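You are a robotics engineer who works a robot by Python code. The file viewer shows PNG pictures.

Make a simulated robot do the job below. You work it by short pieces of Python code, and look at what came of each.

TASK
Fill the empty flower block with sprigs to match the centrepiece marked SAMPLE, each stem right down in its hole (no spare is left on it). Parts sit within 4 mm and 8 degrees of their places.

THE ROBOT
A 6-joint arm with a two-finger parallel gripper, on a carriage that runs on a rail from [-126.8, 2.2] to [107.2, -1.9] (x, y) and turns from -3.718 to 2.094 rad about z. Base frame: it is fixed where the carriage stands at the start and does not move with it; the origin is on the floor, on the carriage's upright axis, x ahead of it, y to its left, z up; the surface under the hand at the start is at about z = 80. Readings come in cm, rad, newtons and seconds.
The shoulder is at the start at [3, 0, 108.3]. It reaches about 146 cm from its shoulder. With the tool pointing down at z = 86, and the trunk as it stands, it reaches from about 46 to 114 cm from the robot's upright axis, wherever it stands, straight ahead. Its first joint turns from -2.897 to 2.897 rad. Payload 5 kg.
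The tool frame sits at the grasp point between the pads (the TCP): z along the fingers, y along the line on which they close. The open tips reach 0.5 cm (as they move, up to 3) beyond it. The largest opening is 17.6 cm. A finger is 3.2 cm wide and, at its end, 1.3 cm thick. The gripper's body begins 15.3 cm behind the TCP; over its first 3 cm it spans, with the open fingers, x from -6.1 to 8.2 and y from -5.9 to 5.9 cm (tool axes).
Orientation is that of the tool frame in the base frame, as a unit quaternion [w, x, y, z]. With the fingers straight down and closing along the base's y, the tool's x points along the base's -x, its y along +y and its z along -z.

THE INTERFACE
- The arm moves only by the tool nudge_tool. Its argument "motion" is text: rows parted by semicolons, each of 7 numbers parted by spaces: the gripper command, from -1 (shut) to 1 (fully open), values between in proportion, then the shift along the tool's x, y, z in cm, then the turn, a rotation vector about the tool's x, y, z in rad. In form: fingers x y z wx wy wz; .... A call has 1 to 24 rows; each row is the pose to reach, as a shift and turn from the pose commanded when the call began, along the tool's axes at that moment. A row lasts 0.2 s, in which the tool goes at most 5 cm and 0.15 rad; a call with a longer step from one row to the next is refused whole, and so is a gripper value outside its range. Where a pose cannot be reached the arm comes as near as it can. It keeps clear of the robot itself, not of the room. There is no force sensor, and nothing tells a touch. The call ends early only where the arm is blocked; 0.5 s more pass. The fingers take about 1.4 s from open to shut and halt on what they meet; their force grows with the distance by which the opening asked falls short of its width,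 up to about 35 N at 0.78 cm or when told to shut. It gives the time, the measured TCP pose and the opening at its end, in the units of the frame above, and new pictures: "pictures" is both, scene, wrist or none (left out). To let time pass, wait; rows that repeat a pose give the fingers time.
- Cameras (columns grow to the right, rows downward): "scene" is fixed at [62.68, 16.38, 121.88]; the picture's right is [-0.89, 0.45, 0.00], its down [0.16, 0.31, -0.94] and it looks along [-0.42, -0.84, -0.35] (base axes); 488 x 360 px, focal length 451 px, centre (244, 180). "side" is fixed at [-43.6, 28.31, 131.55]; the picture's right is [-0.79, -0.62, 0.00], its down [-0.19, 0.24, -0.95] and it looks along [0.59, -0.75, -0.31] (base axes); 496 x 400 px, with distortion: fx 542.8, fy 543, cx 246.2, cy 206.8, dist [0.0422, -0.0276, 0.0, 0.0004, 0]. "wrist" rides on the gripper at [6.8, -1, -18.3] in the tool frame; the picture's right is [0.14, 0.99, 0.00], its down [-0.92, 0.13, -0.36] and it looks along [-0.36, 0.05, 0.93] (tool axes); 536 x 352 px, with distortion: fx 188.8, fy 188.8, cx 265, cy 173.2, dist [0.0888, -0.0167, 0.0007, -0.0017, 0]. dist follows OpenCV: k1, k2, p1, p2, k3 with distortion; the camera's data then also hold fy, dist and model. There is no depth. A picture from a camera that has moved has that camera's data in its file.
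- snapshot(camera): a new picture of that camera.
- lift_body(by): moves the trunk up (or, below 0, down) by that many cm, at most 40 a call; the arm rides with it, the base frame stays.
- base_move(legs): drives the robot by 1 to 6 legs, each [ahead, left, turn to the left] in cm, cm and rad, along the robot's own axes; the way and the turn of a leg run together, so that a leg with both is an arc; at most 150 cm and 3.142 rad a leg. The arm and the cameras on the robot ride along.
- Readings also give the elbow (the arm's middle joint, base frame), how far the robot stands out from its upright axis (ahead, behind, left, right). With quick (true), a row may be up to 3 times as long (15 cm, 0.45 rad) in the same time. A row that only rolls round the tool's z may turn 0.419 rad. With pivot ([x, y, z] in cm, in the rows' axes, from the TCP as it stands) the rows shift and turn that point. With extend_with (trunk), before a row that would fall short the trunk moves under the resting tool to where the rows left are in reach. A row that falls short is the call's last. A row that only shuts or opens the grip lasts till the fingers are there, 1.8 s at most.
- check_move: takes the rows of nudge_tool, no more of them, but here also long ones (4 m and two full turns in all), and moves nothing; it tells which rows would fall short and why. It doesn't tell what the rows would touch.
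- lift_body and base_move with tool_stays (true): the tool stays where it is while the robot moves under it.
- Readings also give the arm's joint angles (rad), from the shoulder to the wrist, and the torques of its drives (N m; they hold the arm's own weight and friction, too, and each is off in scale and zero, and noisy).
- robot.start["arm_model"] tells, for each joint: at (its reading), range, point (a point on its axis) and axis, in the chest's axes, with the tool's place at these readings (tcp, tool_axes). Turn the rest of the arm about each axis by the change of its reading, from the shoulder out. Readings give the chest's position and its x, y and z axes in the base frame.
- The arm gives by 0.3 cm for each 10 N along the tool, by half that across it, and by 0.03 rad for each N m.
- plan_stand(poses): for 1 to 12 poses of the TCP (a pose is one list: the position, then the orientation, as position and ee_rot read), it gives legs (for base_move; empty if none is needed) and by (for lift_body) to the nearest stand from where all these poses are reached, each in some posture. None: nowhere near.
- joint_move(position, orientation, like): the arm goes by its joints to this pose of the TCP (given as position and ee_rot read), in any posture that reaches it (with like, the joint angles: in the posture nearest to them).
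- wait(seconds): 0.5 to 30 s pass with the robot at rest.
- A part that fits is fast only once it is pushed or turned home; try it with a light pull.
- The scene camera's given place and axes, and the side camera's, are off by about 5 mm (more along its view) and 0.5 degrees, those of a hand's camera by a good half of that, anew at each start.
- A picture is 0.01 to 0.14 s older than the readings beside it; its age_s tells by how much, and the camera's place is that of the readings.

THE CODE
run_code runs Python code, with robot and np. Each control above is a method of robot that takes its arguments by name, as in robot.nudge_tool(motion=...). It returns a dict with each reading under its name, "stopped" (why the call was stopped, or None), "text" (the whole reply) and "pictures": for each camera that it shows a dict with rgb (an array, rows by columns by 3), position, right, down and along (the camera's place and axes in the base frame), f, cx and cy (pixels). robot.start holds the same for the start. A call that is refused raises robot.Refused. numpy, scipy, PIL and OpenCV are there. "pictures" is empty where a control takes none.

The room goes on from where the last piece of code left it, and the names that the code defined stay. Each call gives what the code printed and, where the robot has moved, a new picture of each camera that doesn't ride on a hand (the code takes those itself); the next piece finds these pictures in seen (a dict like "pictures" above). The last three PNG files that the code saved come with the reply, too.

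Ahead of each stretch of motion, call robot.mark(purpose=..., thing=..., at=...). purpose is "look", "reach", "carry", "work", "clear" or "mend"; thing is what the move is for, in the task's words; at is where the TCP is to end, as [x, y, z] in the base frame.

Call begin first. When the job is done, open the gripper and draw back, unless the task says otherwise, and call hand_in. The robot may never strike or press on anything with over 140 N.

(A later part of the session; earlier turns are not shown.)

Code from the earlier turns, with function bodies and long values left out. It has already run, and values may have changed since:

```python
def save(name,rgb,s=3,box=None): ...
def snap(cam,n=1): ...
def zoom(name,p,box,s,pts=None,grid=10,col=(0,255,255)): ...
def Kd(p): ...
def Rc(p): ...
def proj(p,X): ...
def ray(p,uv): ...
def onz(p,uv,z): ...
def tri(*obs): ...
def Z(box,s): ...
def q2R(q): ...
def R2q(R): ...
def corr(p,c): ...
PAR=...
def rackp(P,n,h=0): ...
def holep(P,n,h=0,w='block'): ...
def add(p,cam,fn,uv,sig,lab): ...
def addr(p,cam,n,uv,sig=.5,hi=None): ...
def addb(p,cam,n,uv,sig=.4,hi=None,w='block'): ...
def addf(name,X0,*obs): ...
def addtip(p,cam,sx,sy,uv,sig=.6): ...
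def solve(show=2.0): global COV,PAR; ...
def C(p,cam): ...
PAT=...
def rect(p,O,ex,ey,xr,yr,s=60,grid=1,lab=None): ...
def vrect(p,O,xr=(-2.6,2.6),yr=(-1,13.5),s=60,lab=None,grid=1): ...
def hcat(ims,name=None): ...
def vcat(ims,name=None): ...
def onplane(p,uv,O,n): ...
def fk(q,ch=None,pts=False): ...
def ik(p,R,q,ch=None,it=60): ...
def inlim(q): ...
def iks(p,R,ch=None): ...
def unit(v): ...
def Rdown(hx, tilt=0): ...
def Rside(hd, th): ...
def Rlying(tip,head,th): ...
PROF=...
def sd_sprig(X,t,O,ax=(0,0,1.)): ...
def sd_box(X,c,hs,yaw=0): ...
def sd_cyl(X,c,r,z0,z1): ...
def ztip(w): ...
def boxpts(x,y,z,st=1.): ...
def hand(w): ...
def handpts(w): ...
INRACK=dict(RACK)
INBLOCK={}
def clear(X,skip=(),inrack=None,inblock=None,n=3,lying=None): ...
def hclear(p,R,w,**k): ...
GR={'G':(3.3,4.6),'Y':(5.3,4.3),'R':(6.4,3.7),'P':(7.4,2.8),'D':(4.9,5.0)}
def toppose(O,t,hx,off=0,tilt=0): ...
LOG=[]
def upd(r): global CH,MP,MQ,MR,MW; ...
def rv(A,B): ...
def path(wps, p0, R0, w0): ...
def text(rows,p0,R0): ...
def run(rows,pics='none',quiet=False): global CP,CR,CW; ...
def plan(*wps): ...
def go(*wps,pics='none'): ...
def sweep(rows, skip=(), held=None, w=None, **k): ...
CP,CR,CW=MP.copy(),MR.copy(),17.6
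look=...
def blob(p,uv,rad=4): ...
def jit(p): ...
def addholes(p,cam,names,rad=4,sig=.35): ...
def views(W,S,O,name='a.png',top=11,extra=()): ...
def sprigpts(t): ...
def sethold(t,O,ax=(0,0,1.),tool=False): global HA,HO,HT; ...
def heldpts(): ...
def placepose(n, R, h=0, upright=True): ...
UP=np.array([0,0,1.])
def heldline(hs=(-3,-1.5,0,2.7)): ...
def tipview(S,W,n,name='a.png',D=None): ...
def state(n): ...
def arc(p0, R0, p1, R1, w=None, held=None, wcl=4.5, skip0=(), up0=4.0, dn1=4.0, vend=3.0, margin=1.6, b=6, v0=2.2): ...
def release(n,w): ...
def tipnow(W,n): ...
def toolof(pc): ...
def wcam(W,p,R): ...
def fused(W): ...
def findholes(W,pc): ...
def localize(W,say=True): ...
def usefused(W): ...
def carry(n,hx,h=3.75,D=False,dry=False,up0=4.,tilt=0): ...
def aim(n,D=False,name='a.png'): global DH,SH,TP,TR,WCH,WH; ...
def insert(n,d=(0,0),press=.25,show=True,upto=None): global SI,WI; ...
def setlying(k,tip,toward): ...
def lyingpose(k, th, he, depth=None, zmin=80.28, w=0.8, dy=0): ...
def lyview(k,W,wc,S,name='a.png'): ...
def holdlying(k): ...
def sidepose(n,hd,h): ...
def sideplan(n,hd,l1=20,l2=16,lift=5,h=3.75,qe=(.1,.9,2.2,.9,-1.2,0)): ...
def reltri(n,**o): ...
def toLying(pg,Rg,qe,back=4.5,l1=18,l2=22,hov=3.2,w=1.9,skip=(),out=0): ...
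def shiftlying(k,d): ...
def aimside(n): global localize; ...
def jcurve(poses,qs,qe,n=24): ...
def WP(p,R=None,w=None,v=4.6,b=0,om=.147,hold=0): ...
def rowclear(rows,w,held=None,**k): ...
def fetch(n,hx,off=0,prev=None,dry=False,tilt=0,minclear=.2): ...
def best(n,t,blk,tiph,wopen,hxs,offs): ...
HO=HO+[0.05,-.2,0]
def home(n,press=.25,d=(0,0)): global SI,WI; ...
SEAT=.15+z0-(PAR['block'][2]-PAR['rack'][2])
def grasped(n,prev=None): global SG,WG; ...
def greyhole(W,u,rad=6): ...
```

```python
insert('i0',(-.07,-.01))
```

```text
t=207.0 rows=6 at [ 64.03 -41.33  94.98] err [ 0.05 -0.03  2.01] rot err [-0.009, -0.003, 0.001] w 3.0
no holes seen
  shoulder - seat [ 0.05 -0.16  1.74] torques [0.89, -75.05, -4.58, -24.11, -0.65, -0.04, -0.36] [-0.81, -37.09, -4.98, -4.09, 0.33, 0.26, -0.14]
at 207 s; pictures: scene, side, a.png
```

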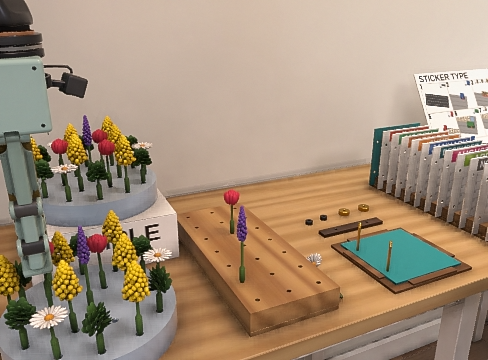

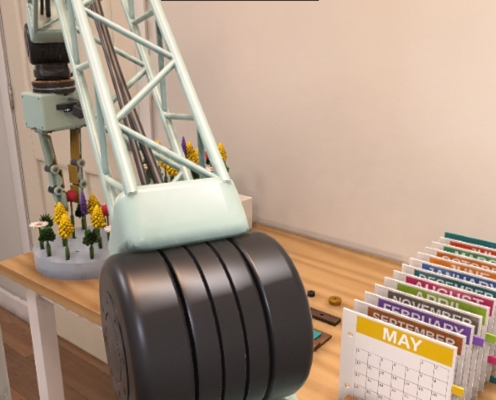

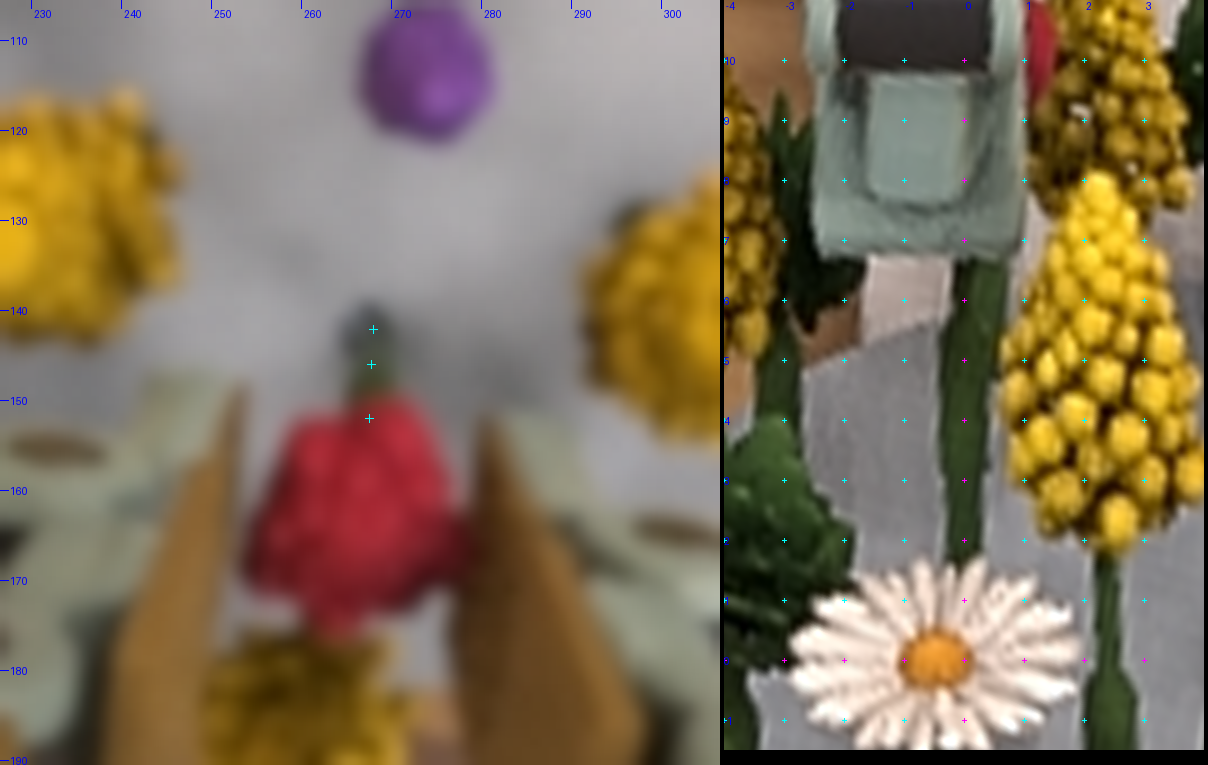

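```python
Wb,Sb,Db=look(5); zb=MP[2]
robot.mark(purpose='mend',thing='red sprig',at=[CP[0],CP[1],zb+.45])
go(WP([CP[0],CP[1],zb+.1],v=1.4),WP([CP[0],CP[1],zb+.45],v=.3,hold=1)); print(LOG[-1]['joint torques'])
HO=HO-[0,0,1.25]
aim('i0',True)
hcat([zoom(None,Wb,(250,128,286,164),18,grid=5),zoom(None,Db,(60,215,88,245),18,grid=5),zoom(None,Sb,(35,285,65,320),18,grid=5)],'b.png')
```

```text
t=207.9 rows=3 at [ 64.05 -41.16  95.58] err [0.07 0.14 0.15] rot err [0.001, -0.003, -0.001] w 3.0
[0.15, -75.84, -4.49, -23.97, -0.77, 0.0, -0.28]
no holes seen
  tip px [ 51.3 313.3] hole px [ 52.5 316.4]
  tip px [266.8 142.5] hole px [265.6 141.1]
  tip px [ 72.8 235.1] hole px [ 73.9 237.4]
  tip - hole [0.07 0.2  0.57]  by command [-0.07  0.01  0.46]
at 208 s; pictures: scene, side, a.png, b.png
```

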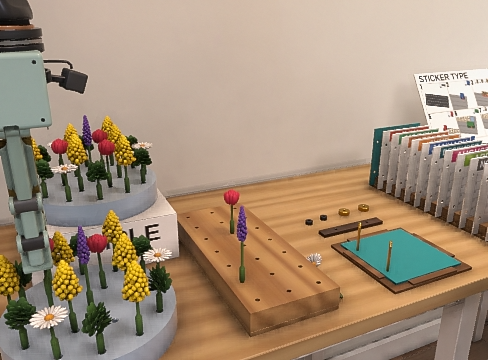

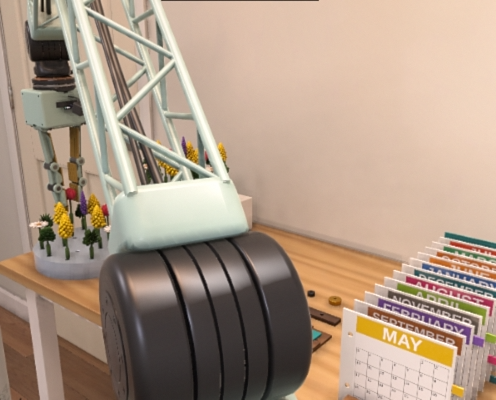

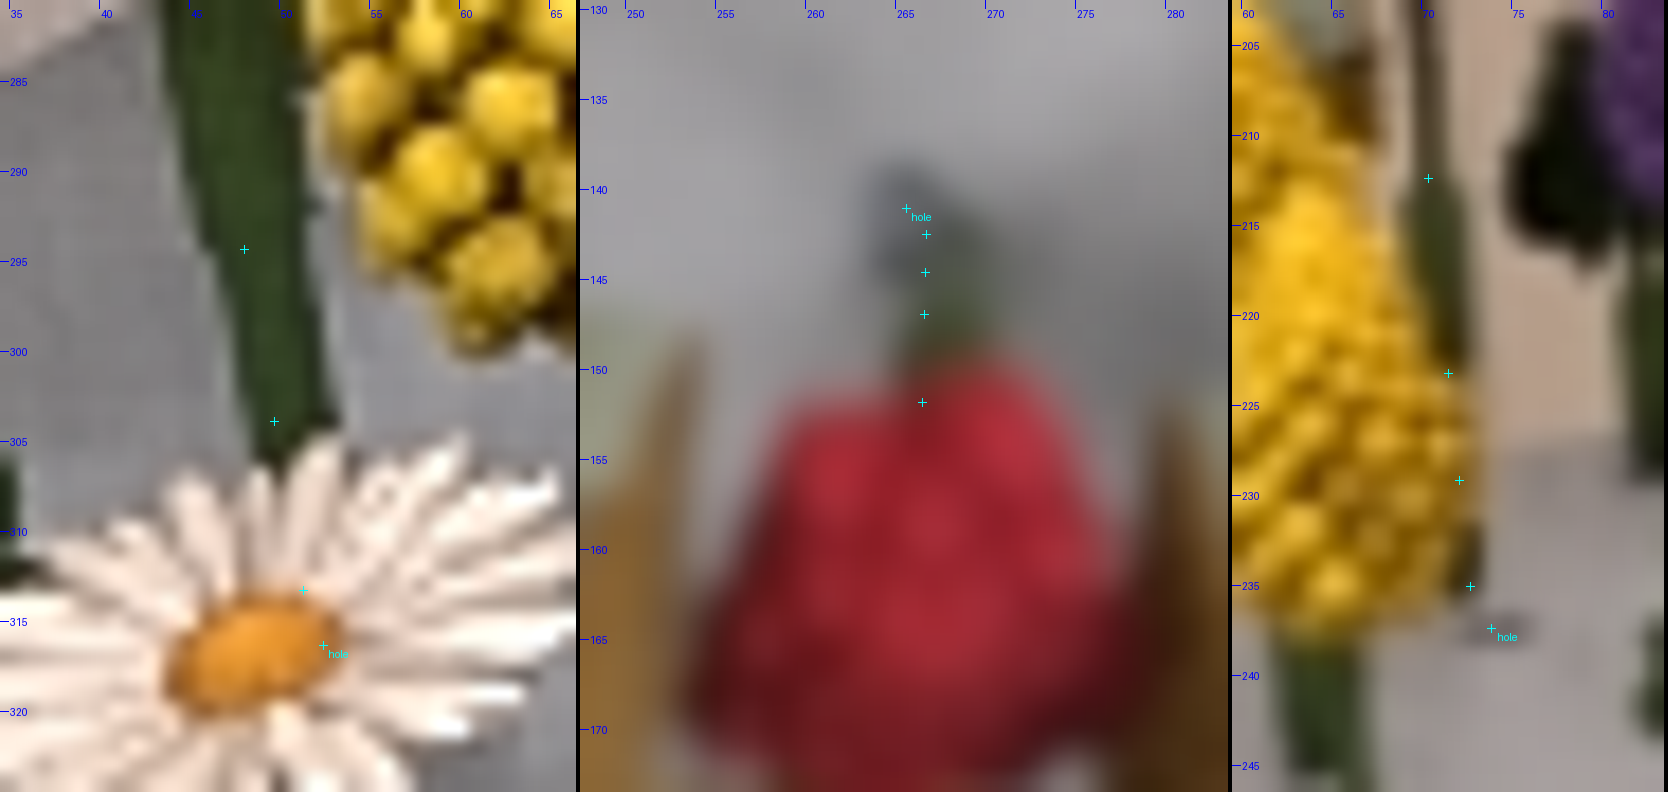

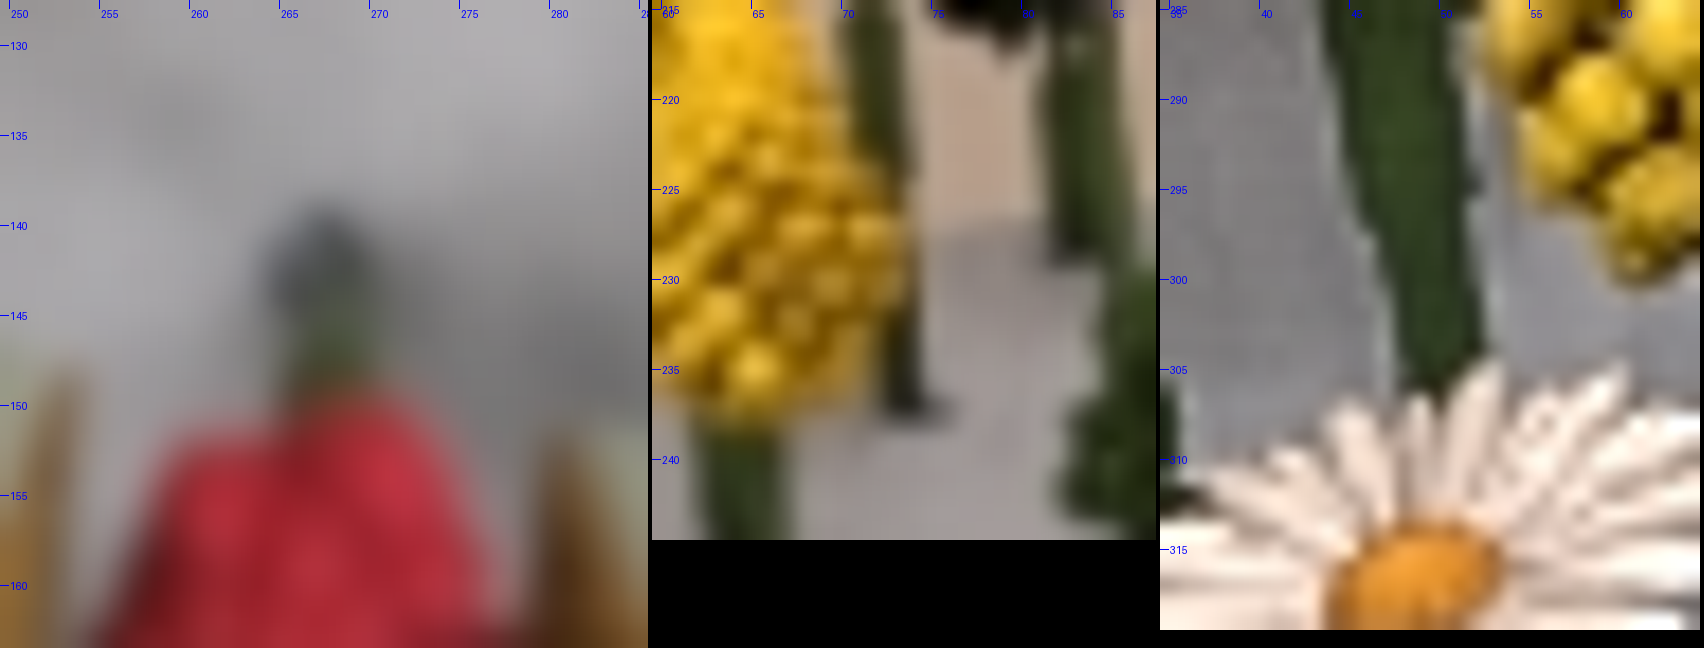

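```python
robot.mark(purpose='mend',thing='red sprig',at=placepose('i0',CR,SEAT)[0].tolist())
go(WP(CP+[0,-.3,-.2],v=.3,hold=1)); aim('i0',True)
print(LOG[-1]['joint torques'])
```

```text
t=208.7 rows=2 at [ 64.1  -41.49  95.25] err [0.12 0.11 0.02] rot err [0.001, -0.003, -0.001] w 3.0
no holes seen
  tip px [ 51.9 313.4] hole px [ 52.5 316.4]
  tip px [266.8 142.5] hole px [267.8 142.1]
  tip px [ 74.3 235.8] hole px [ 73.9 237.4]
  tip - hole [ 0.01 -0.16  0.3 ]  by command [-0.07 -0.29  0.26]
[0.63, -76.55, -4.42, -23.87, -0.61, 0.02, -0.28]
at 209 s; pictures: scene, side, a.png
```

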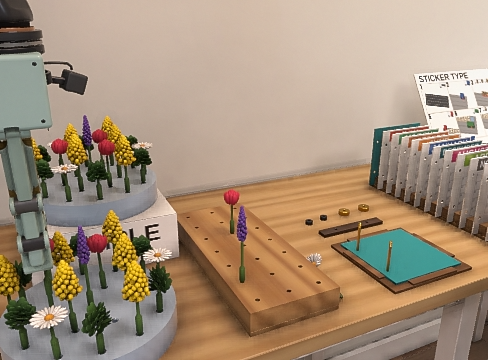

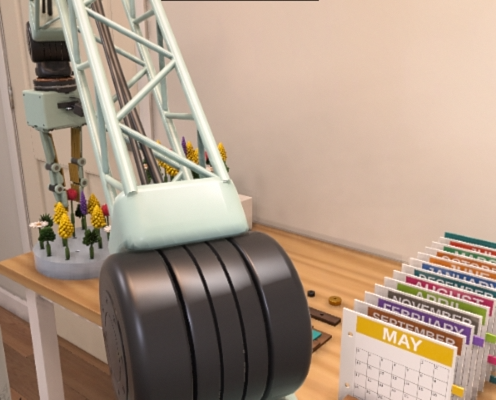

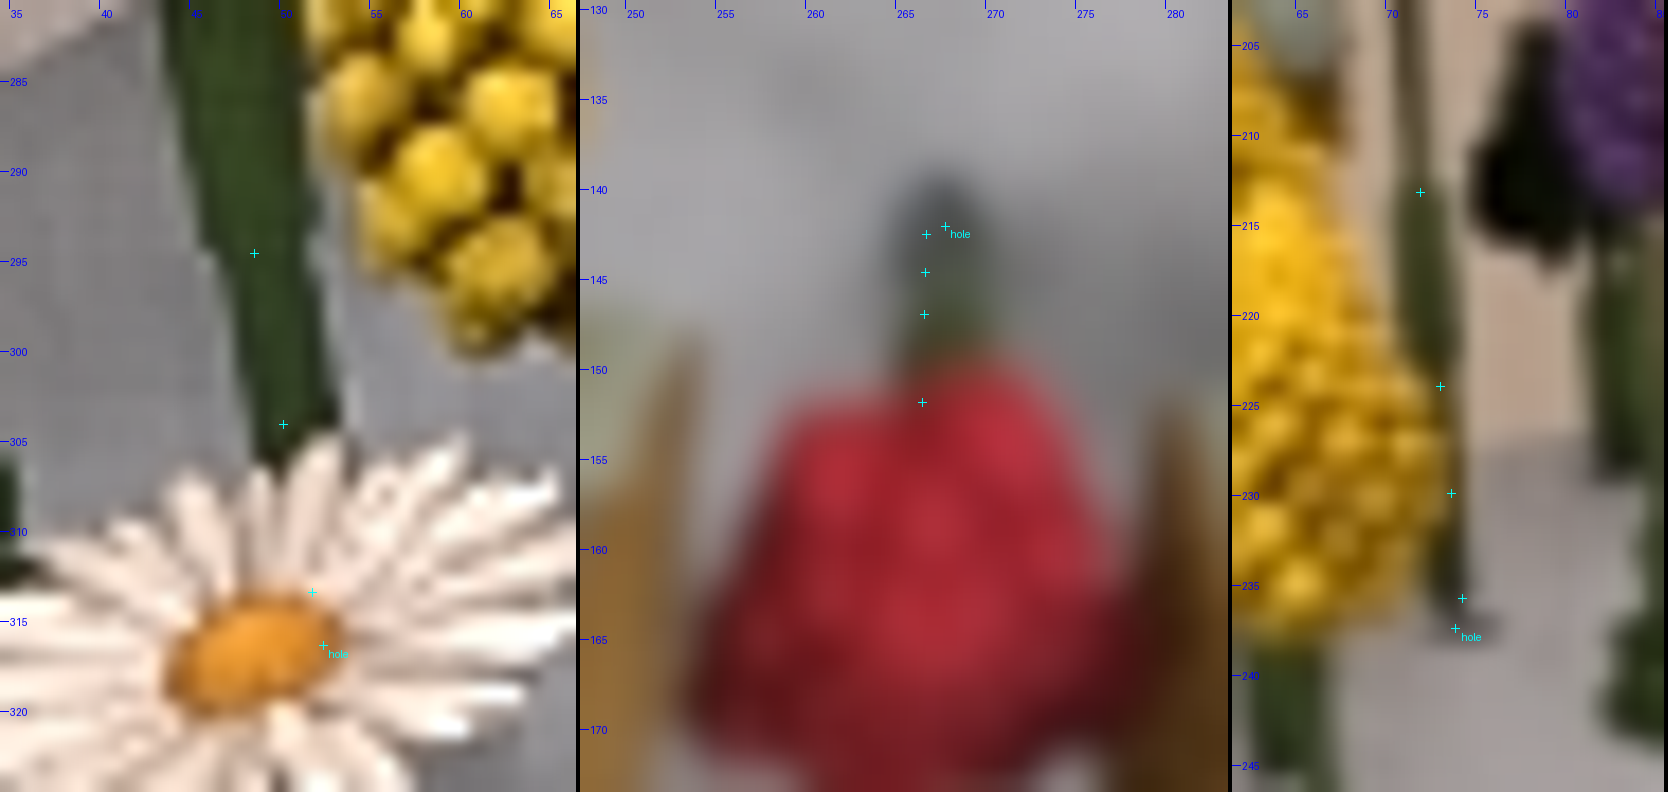

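```python
insert('i0',(.04,-.02),upto=.7)
```

```text
t=209.7 rows=3 at [ 64.08 -41.66  94.27] err [ 0.06 -0.04  0.  ] rot err [-0.007, -0.003, 0.001] w 3.0
no holes seen
  shoulder - seat [ 0.03 -0.36  2.33] torques [0.63, -76.55, -4.42, -23.87, -0.61, 0.02, -0.28] [-0.96, -75.36, -4.24, -20.85, -0.16, 0.18, -0.15]
at 210 s; pictures: scene, side, a.png
```

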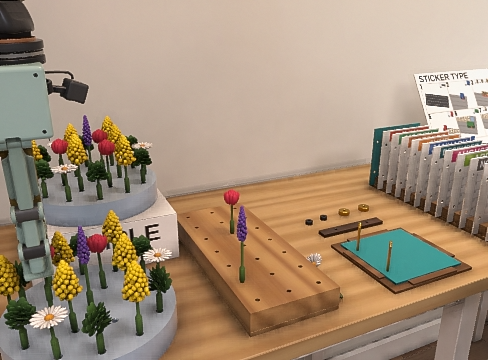

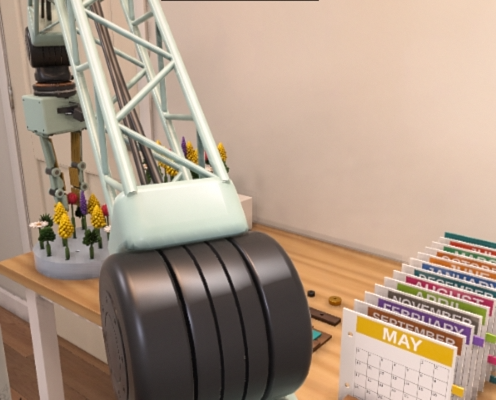

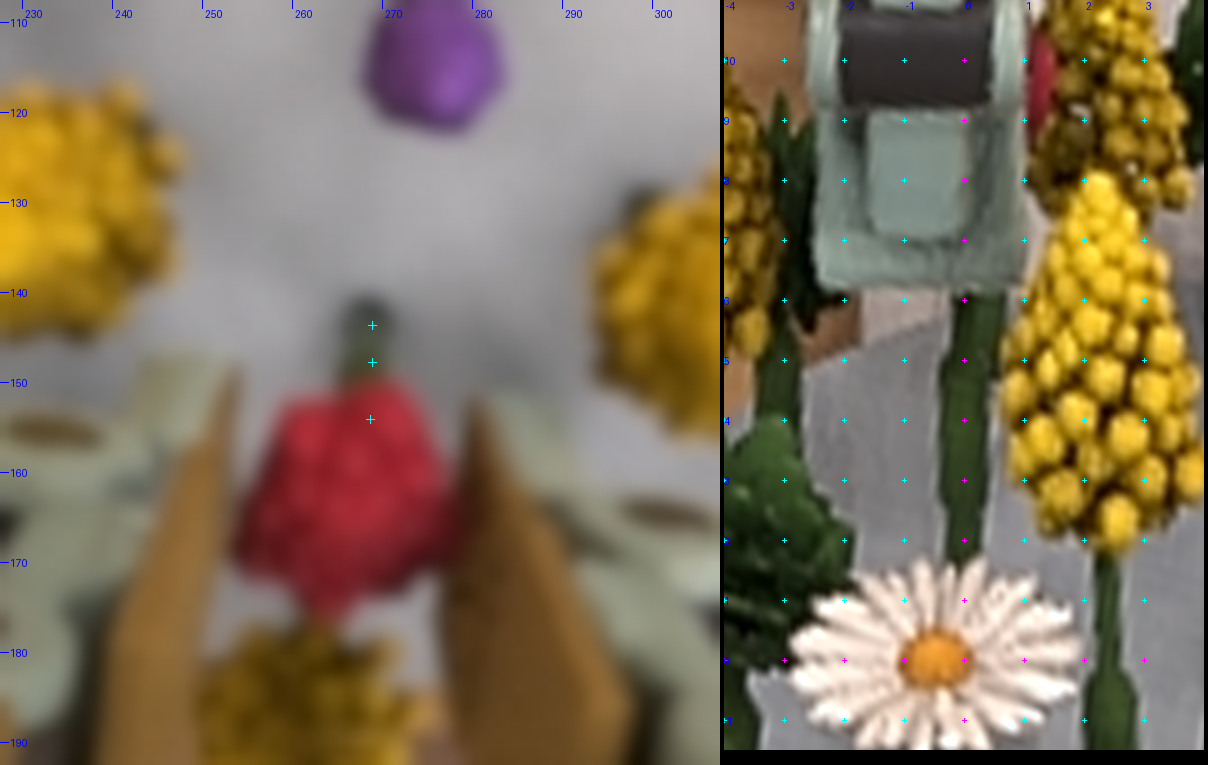

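```python
print(holep(PAR,'i0',SEAT),CP,CP+CR@HO)
h=(CP+CR@HO)[2]-holep(PAR,'i0',SEAT)[2]
for hh in (2.3,1.5,1.,.5,0):
  for dx,dy in ((0,.15),(0,.3),(.15,.3)):
    p=CP-(h-hh)*UP+[dx,dy,0]
    print(hh,dx,dy,hclear(p,CR,3.0),'|',hclear(p,CR,3.6))
```

```text
[ 63.36 -41.35  83.82] [ 64.02 -41.62  94.27] [ 63.33 -41.66  86.12]
2.3 0 0.15 [('i300', 0.54), ('i60', 0.74), ('o0', 1.32)] | [('i300', 0.35), ('i60', 0.53), ('o0', 1.46)]
2.3 0 0.3 [('i60', 0.63), ('i300', 0.64), ('o0', 1.39)] | [('i60', 0.43), ('i300', 0.44), ('o30', 1.51)]
2.3 0.15 0.3 [('i60', 0.74), ('i300', 0.75), ('o0', 1.27)] | [('i60', 0.55), ('i300', 0.56), ('o0', 1.43)]
1.5 0 0.15 [('i300', 0.39), ('i60', 0.59), ('o0', 1.17)] | [('i300', 0.21), ('i60', 0.38), ('o330', 1.02)]
1.5 0 0.3 [('i60', 0.49), ('i300', 0.49), ('o0', 1.25)] | [('i60', 0.29), ('i300', 0.29), ('o30', 1.11)]
1.5 0.15 0.3 [('i60', 0.59), ('i300', 0.6), ('o0', 1.12)] | [('i60', 0.4), ('i300', 0.41), ('o30', 1.03)]
1.0 0 0.15 [('i300', 0.3), ('i60', 0.5), ('o0', 1.08)] | [('i300', 0.12), ('i60', 0.29), ('o330', 0.86)]
1.0 0 0.3 [('i60', 0.4), ('i300', 0.4), ('o0', 1.16)] | [('i60', 0.2), ('i300', 0.2), ('o30', 0.95)]
1.0 0.15 0.3 [('i60', 0.5), ('i300', 0.51), ('o0', 1.03)] | [('i60', 0.31), ('i300', 0.32), ('o30', 0.87)]
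0.5 0 0.15 [('i300', 0.22), ('i60', 0.43), ('o330', 0.94)] | [('i300', 0.05), ('i60', 0.22), ('o330', 0.7)]
0.5 0 0.3 [('i300', 0.32), ('i60', 0.32), ('o30', 1.04)] | [('i300', 0.13), ('i60', 0.13), ('o30', 0.79)]
0.5 0.15 0.3 [('i60', 0.43), ('i300', 0.43), ('o30', 0.97)] | [('i300', 0.24), ('i60', 0.25), ('o30', 0.71)]
0 0 0.15 [('i300', 0.18), ('i60', 0.35), ('o330', 0.78)] | [('i300', 0.01), ('i60', 0.15), ('o330', 0.54)]
0 0 0.3 [('i60', 0.25), ('i300', 0.28), ('o30', 0.88)] | [('i60', 0.06), ('i300', 0.09), ('o30', 0.63)]
0 0.15 0.3 [('i60', 0.36), ('i300', 0.39), ('o30', 0.81)] | [('i60', 0.19), ('i300', 0.21), ('o30', 0.55)]
at 210 s; pictures: none, as the robot has not moved
```

```python
home('i0',press=.25,d=(.08,.28))
```

```text
t=210.7 rows=3 at [ 64.31 -41.42  91.93] err [ 0.21 -0.08  0.21] rot err [-0.009, 0.005, 0.003] w 3.0
no holes seen
  shoulder - seat [ 0.16 -0.11 -0.01] torques [-0.96, -75.36, -4.24, -20.85, -0.16, 0.18, -0.15] [-4.17, -73.96, -4.38, -20.94, 0.6, 0.07, -0.28]
at 211 s; pictures: scene, side, a.png
```

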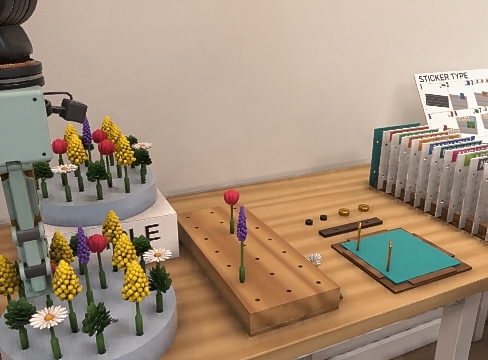

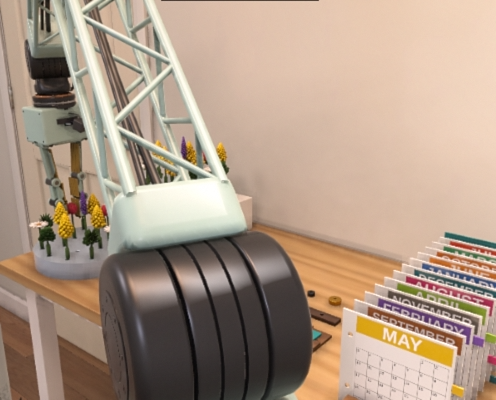

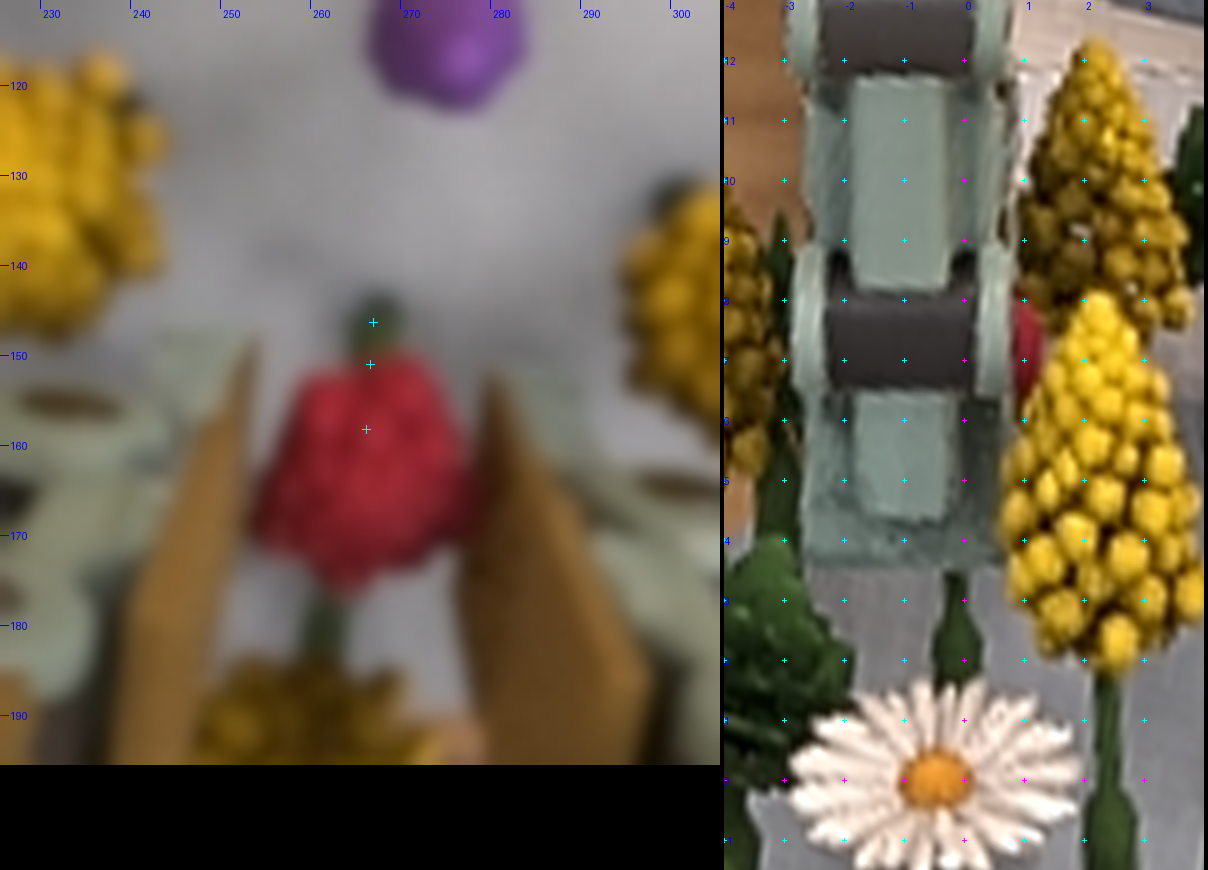

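```python
release('i0',3.6)
rows=fetch('B2',134,off=-.85,prev='i0',dry=True)
for r_ in rows: print(r_[0].round(2),round(r_[2],2), np.round(np.degrees(np.arctan2(r_[1][1,0],r_[1][0,0])),1))
print(INRACK,GR)
```

```text
t=211.5 rows=1 at [ 64.29 -41.32  91.63] err [ 0.19  0.02 -0.09] rot err [-0.005, 0.001, 0.005] w 3.63
15 rows; clear [('i300', 0.2), ('i60', 0.22), ('o330', 0.83), ('o30', 1.14), ('o0', 1.68)] joint margin 0.65 step 0.08 q end [ 0.84  0.56  1.92 -0.    0.66 -0.04]
[ 64.1  -41.34  93.64] 3.6 179.0
[ 64.1  -41.34  96.71] 3.6 179.0
[ 63.08 -41.67 100.75] 3.6 177.6
[ 58.95 -43.05 101.75] 4.0 172.1
[ 54.66 -44.47 101.76] 4.0 166.3
[ 50.37 -45.9  101.76] 4.0 160.6
[ 46.07 -47.32 101.76] 4.0 154.8
[ 41.78 -48.75 101.76] 4.0 149.0
[ 37.49 -50.17 101.76] 4.0 143.3
[ 33.19 -51.6  101.76] 4.0 137.5
[ 30.57 -52.47  99.59] 4.0 134.0
[ 30.57 -52.47  97.11] 4.0 134.0
[ 30.57 -52.47  94.9 ] 4.0 134.0
[ 30.57 -52.47  94.03] 4.0 134.0
[ 30.57 -52.47  93.26] 4.0 134.0
[ 30.57 -52.47  93.26] 1.3 134.0
{'A5': 'P', 'B2': 'R'} {'G': (3.2, 4.8), 'Y': (5.2, 4.6), 'R': (6.45, 4.0), 'P': (7.0, 2.8), 'D': (4.7, 5.1)}
at 212 s; pictures: scene, side
```

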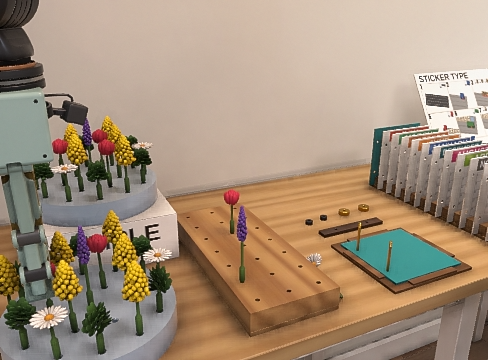

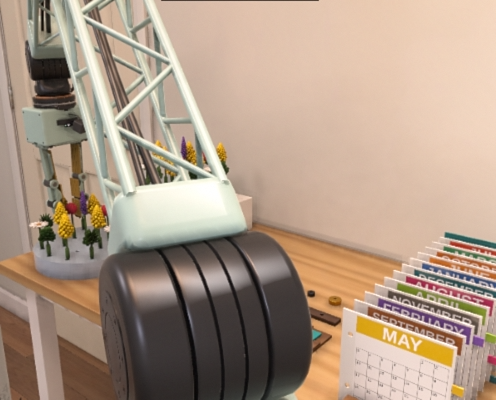

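```python
fetch('B2',134,off=-.85,prev='i0',minclear=.15)
carry('i120',119,D=True,dry=True)
```

```text
15 rows; clear [('i300', 0.2), ('i60', 0.22), ('o330', 0.83), ('o30', 1.14), ('o0', 1.68)] joint margin 0.65 step 0.08 q end [ 0.84  0.56  1.92 -0.    0.66 -0.04]
t=215.6 rows=16 at [ 30.56 -52.43  93.04] err [-0.01  0.04 -0.22] rot err [0.001, 0.002, 0.004] w 3.05
10 rack holes, shift [ 0.03 -0.05  0.04]
grip point [-0.83 -0.06  1.94] shoulder [-0.84 -0.06  9.24]
held [-0.84 -0.06  9.24] [ 0.  0. -1.]
16 rows; clear [('held-block', 0.73), ('i60', 1.61), ('held-table', 1.63), ('held-i180', 1.66), ('i180', 1.66)] joint margin 0.66 step 0.10 q end [0.47 0.64 1.64 0.   0.86 0.59]
at the seat [('i60', 0.25), ('i180', 0.3), ('o90', 0.75)]
at 216 s; pictures: scene, side, g.png
```

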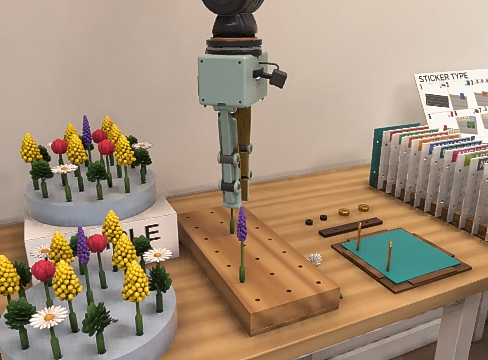

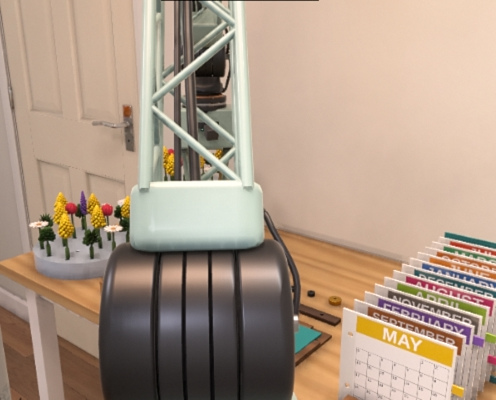

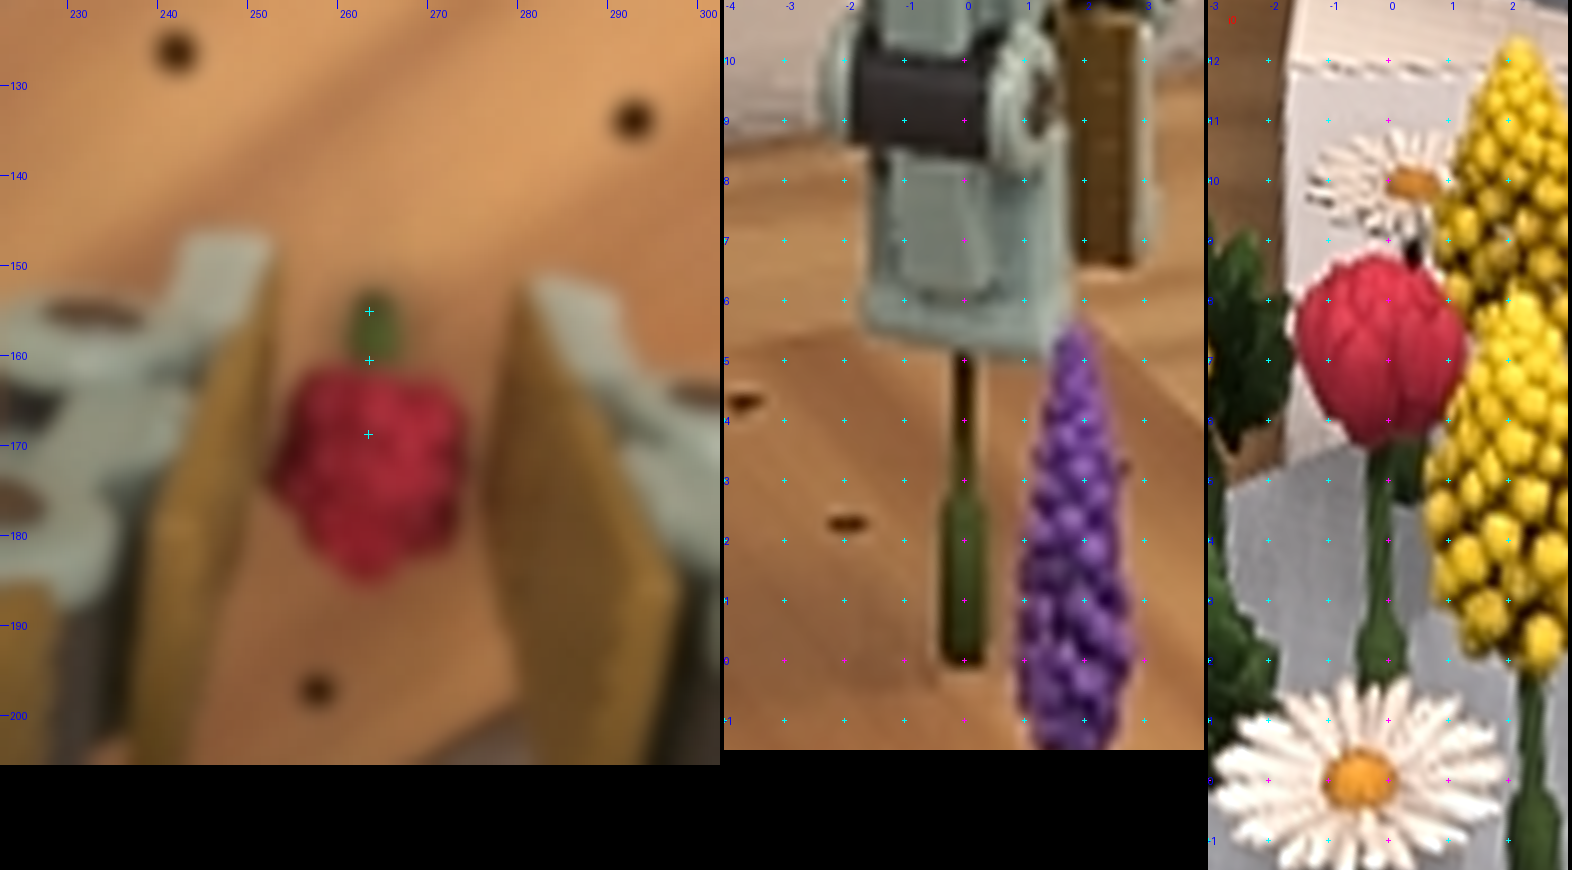

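```python
carry('i120',119,D=True); print(LOG[-1]['joint torques'])
```

```text
16 rows; clear [('held-block', 0.73), ('i60', 1.61), ('held-table', 1.63), ('held-i180', 1.66), ('i180', 1.66)] joint margin 0.66 step 0.10 q end [0.47 0.64 1.64 0.   0.86 0.59]
at the seat [('i60', 0.25), ('i180', 0.3), ('o90', 0.75)]
t=219.2 rows=16 at [ 55.51 -36.05  96.94] err [-0.05  0.12  0.13] rot err [-0.0, 0.002, 0.001] w 3.05
no holes seen
  tip px [114.5 314. ] hole px [114.5 319.6]
  tip px [264.1 149.8] hole px [263.9 149.1]
  tip px [ 76.2 246.8] hole px [ 76.9 250.6]
  tip - hole [-0.06  0.12  0.89]  by command [0.   0.   0.75]
[-0.23, -65.8, -4.91, -22.55, -0.64, -0.05, -0.32]
at 219 s; pictures: scene, side, a.png
```

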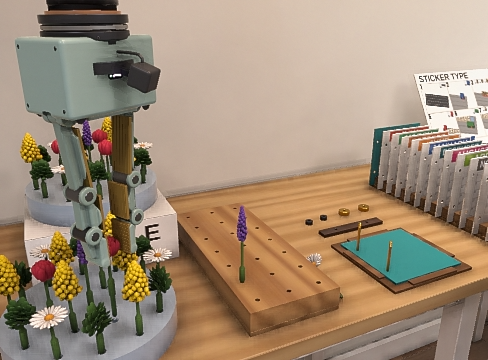

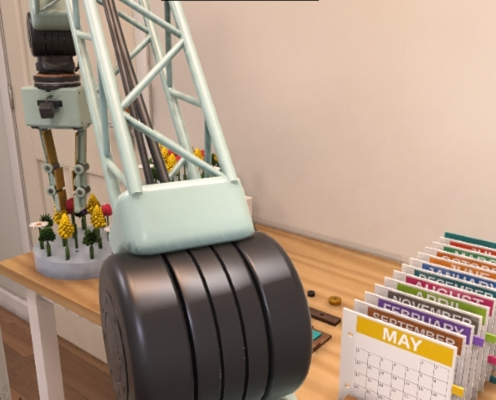

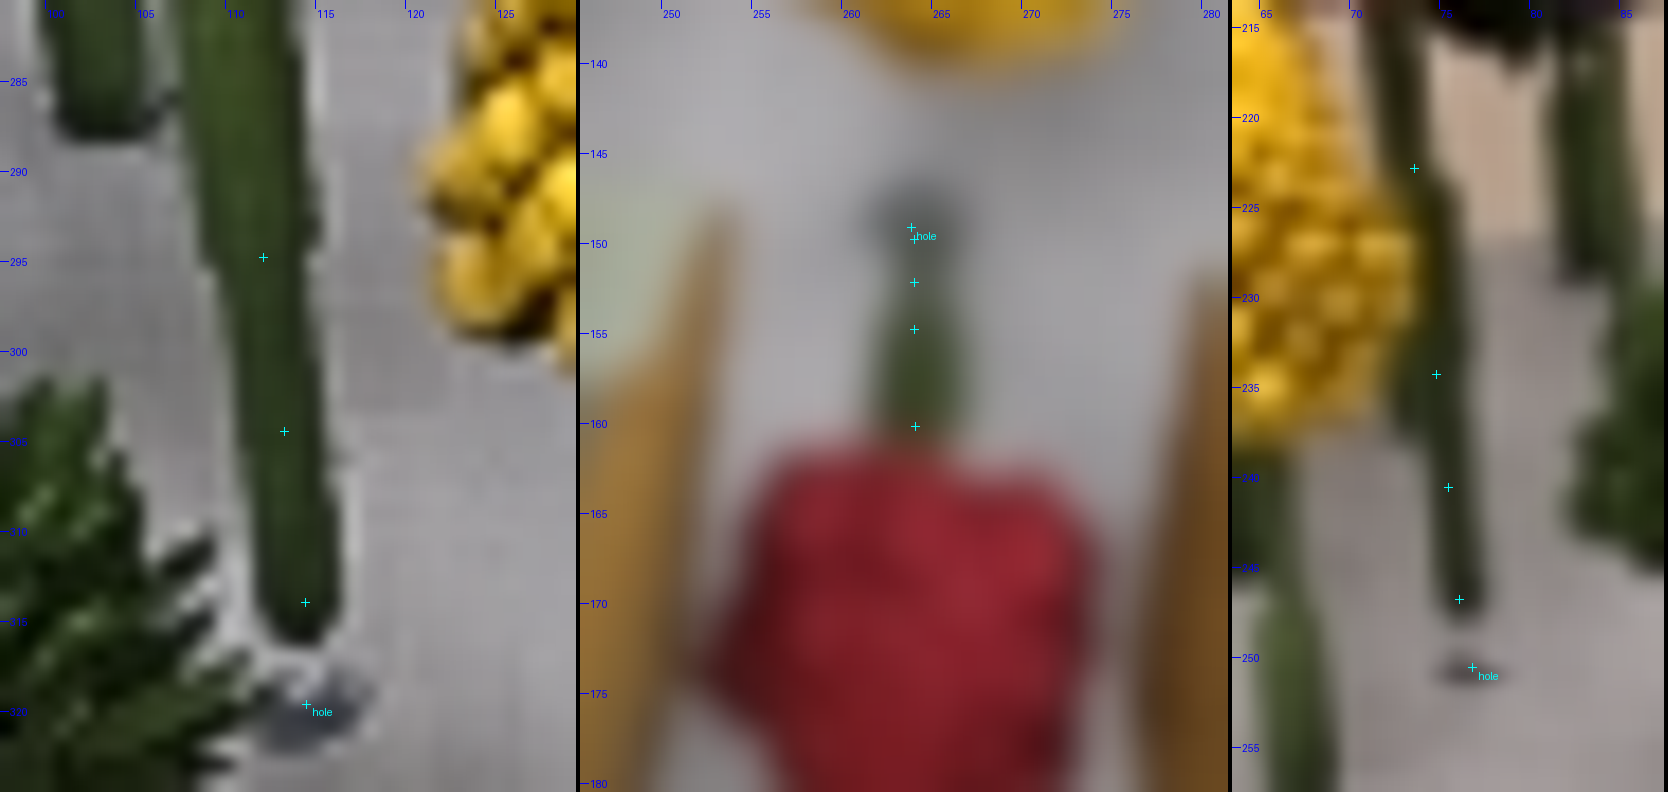

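```python
insert('i120',(0,-.03))
```

```text
t=220.7 rows=6 at [ 55.47 -36.08  93.09] err [-0.09  0.12  0.28] rot err [-0.003, 0.001, 0.001] w 3.05
no holes seen
  shoulder - seat [-0.09  0.05  0.08] torques [-0.23, -65.8, -4.91, -22.55, -0.64, -0.05, -0.32] [-0.52, -62.53, -4.8, -19.35, -0.6, -0.25, -0.31]
at 221 s; pictures: scene, side, a.png
```

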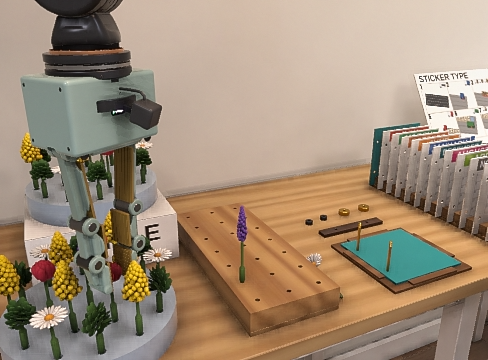

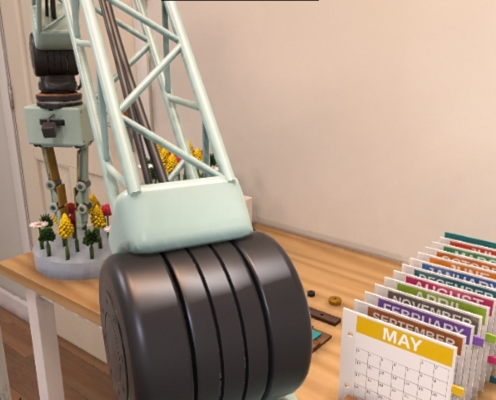

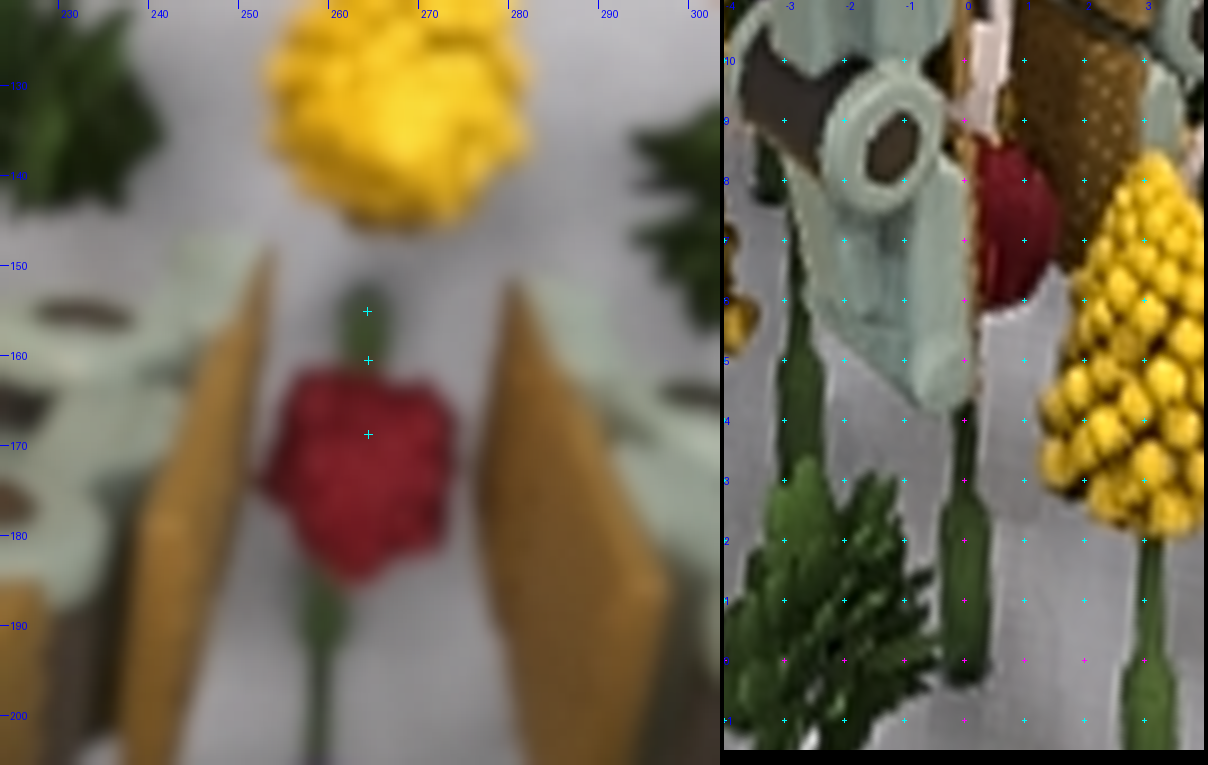

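```python
release('i120',3.7)
pe=np.array([47.,-31.,111.])
wps=[WP(CP+4*UP,CR,v=2.2),WP(np.r_[CP[:2],107.],CR,b=5),WP(pe,CR,12.,v=3.5)]
rows=plan(*wps); m=sweep(rows,skip=('i120',))
for r_ in rows: print(r_[0].round(2),round(r_[2],2))
assert m>.15
```

```text
t=221.6 rows=1 at [ 55.58 -36.16  92.72] err [ 0.02  0.04 -0.09] rot err [-0.004, 0.002, 0.001] w 3.67
8 rows; clear [('i60', 0.39), ('i180', 0.43), ('o90', 1.06), ('o120', 1.49), ('c', 5.26)] joint margin 0.81 step 0.07 q end [0.46 0.4  1.76 0.   0.99 0.61]
[ 55.56 -36.2   94.49] 3.7
[ 55.56 -36.2   96.61] 3.7
[ 55.56 -36.2   99.81] 3.7
[ 55.34 -36.06 104.21] 3.7
[ 53.72 -35.08 107.35] 12.0
[ 51.24 -33.58 109.02] 12.0
[ 48.57 -31.95 110.27] 12.0
[ 47. -31. 111.] 12.0
at 222 s; pictures: scene, side
```

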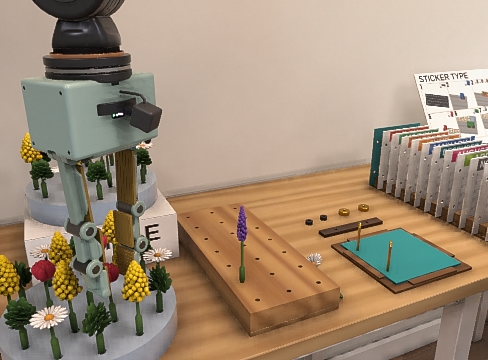

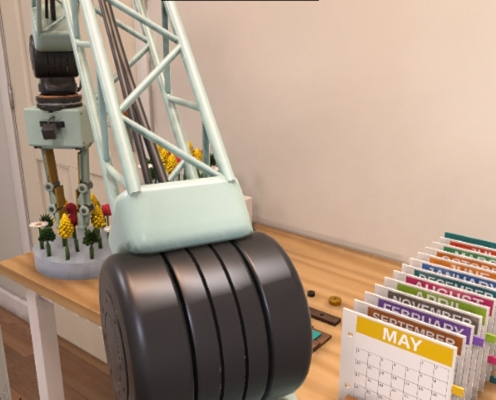

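```python
robot.mark(purpose='clear',thing='flower block',at=pe.tolist())
run(rows)
WF,SF,DF=look(6)
from PIL import Image
def big(p,box,s,name):
    im=Image.fromarray(np.clip(p['rgb'],0,255).astype(np.uint8)).crop(box); im=im.resize((im.width*s,im.height*s),Image.BICUBIC); im.save(name); return im
big(SF,(0,100,200,360),5,'f1.png'); big(WF,(130,40,400,300),5,'f2.png'); big(DF,(10,120,250,300),6,'f3.png')
print(PAT,INBLOCK)
```

```text
t=223.7 rows=8 at [ 47.13 -31.08 110.84] err [ 0.13 -0.08 -0.16] rot err [-0.009, -0.009, 0.001] w 12.04
{'c': 'P', 'i0': 'R', 'i60': 'Y', 'i120': 'R', 'i180': 'Y', 'i240': 'R', 'i300': 'Y', 'o0': 'Y', 'o30': 'G', 'o60': 'D', 'o90': 'G', 'o120': 'Y', 'o150': 'G', 'o180': 'D', 'o210': 'G', 'o240': 'Y', 'o270': 'G', 'o300': 'D', 'o330': 'G'} {'o210': 'G', 'o240': 'Y', 'o270': 'G', 'o300': 'D', 'o330': 'G', 'o0': 'Y', 'o60': 'D', 'o120': 'Y', 'o180': 'D', 'o90': 'G', 'o30': 'G', 'o150': 'G', 'c': 'P', 'i300': 'Y', 'i180': 'Y', 'i60': 'Y', 'i240': 'R', 'i0': 'R', 'i120': 'R'}
at 224 s; pictures: scene, side, f1.png, f2.png, f3.png
```

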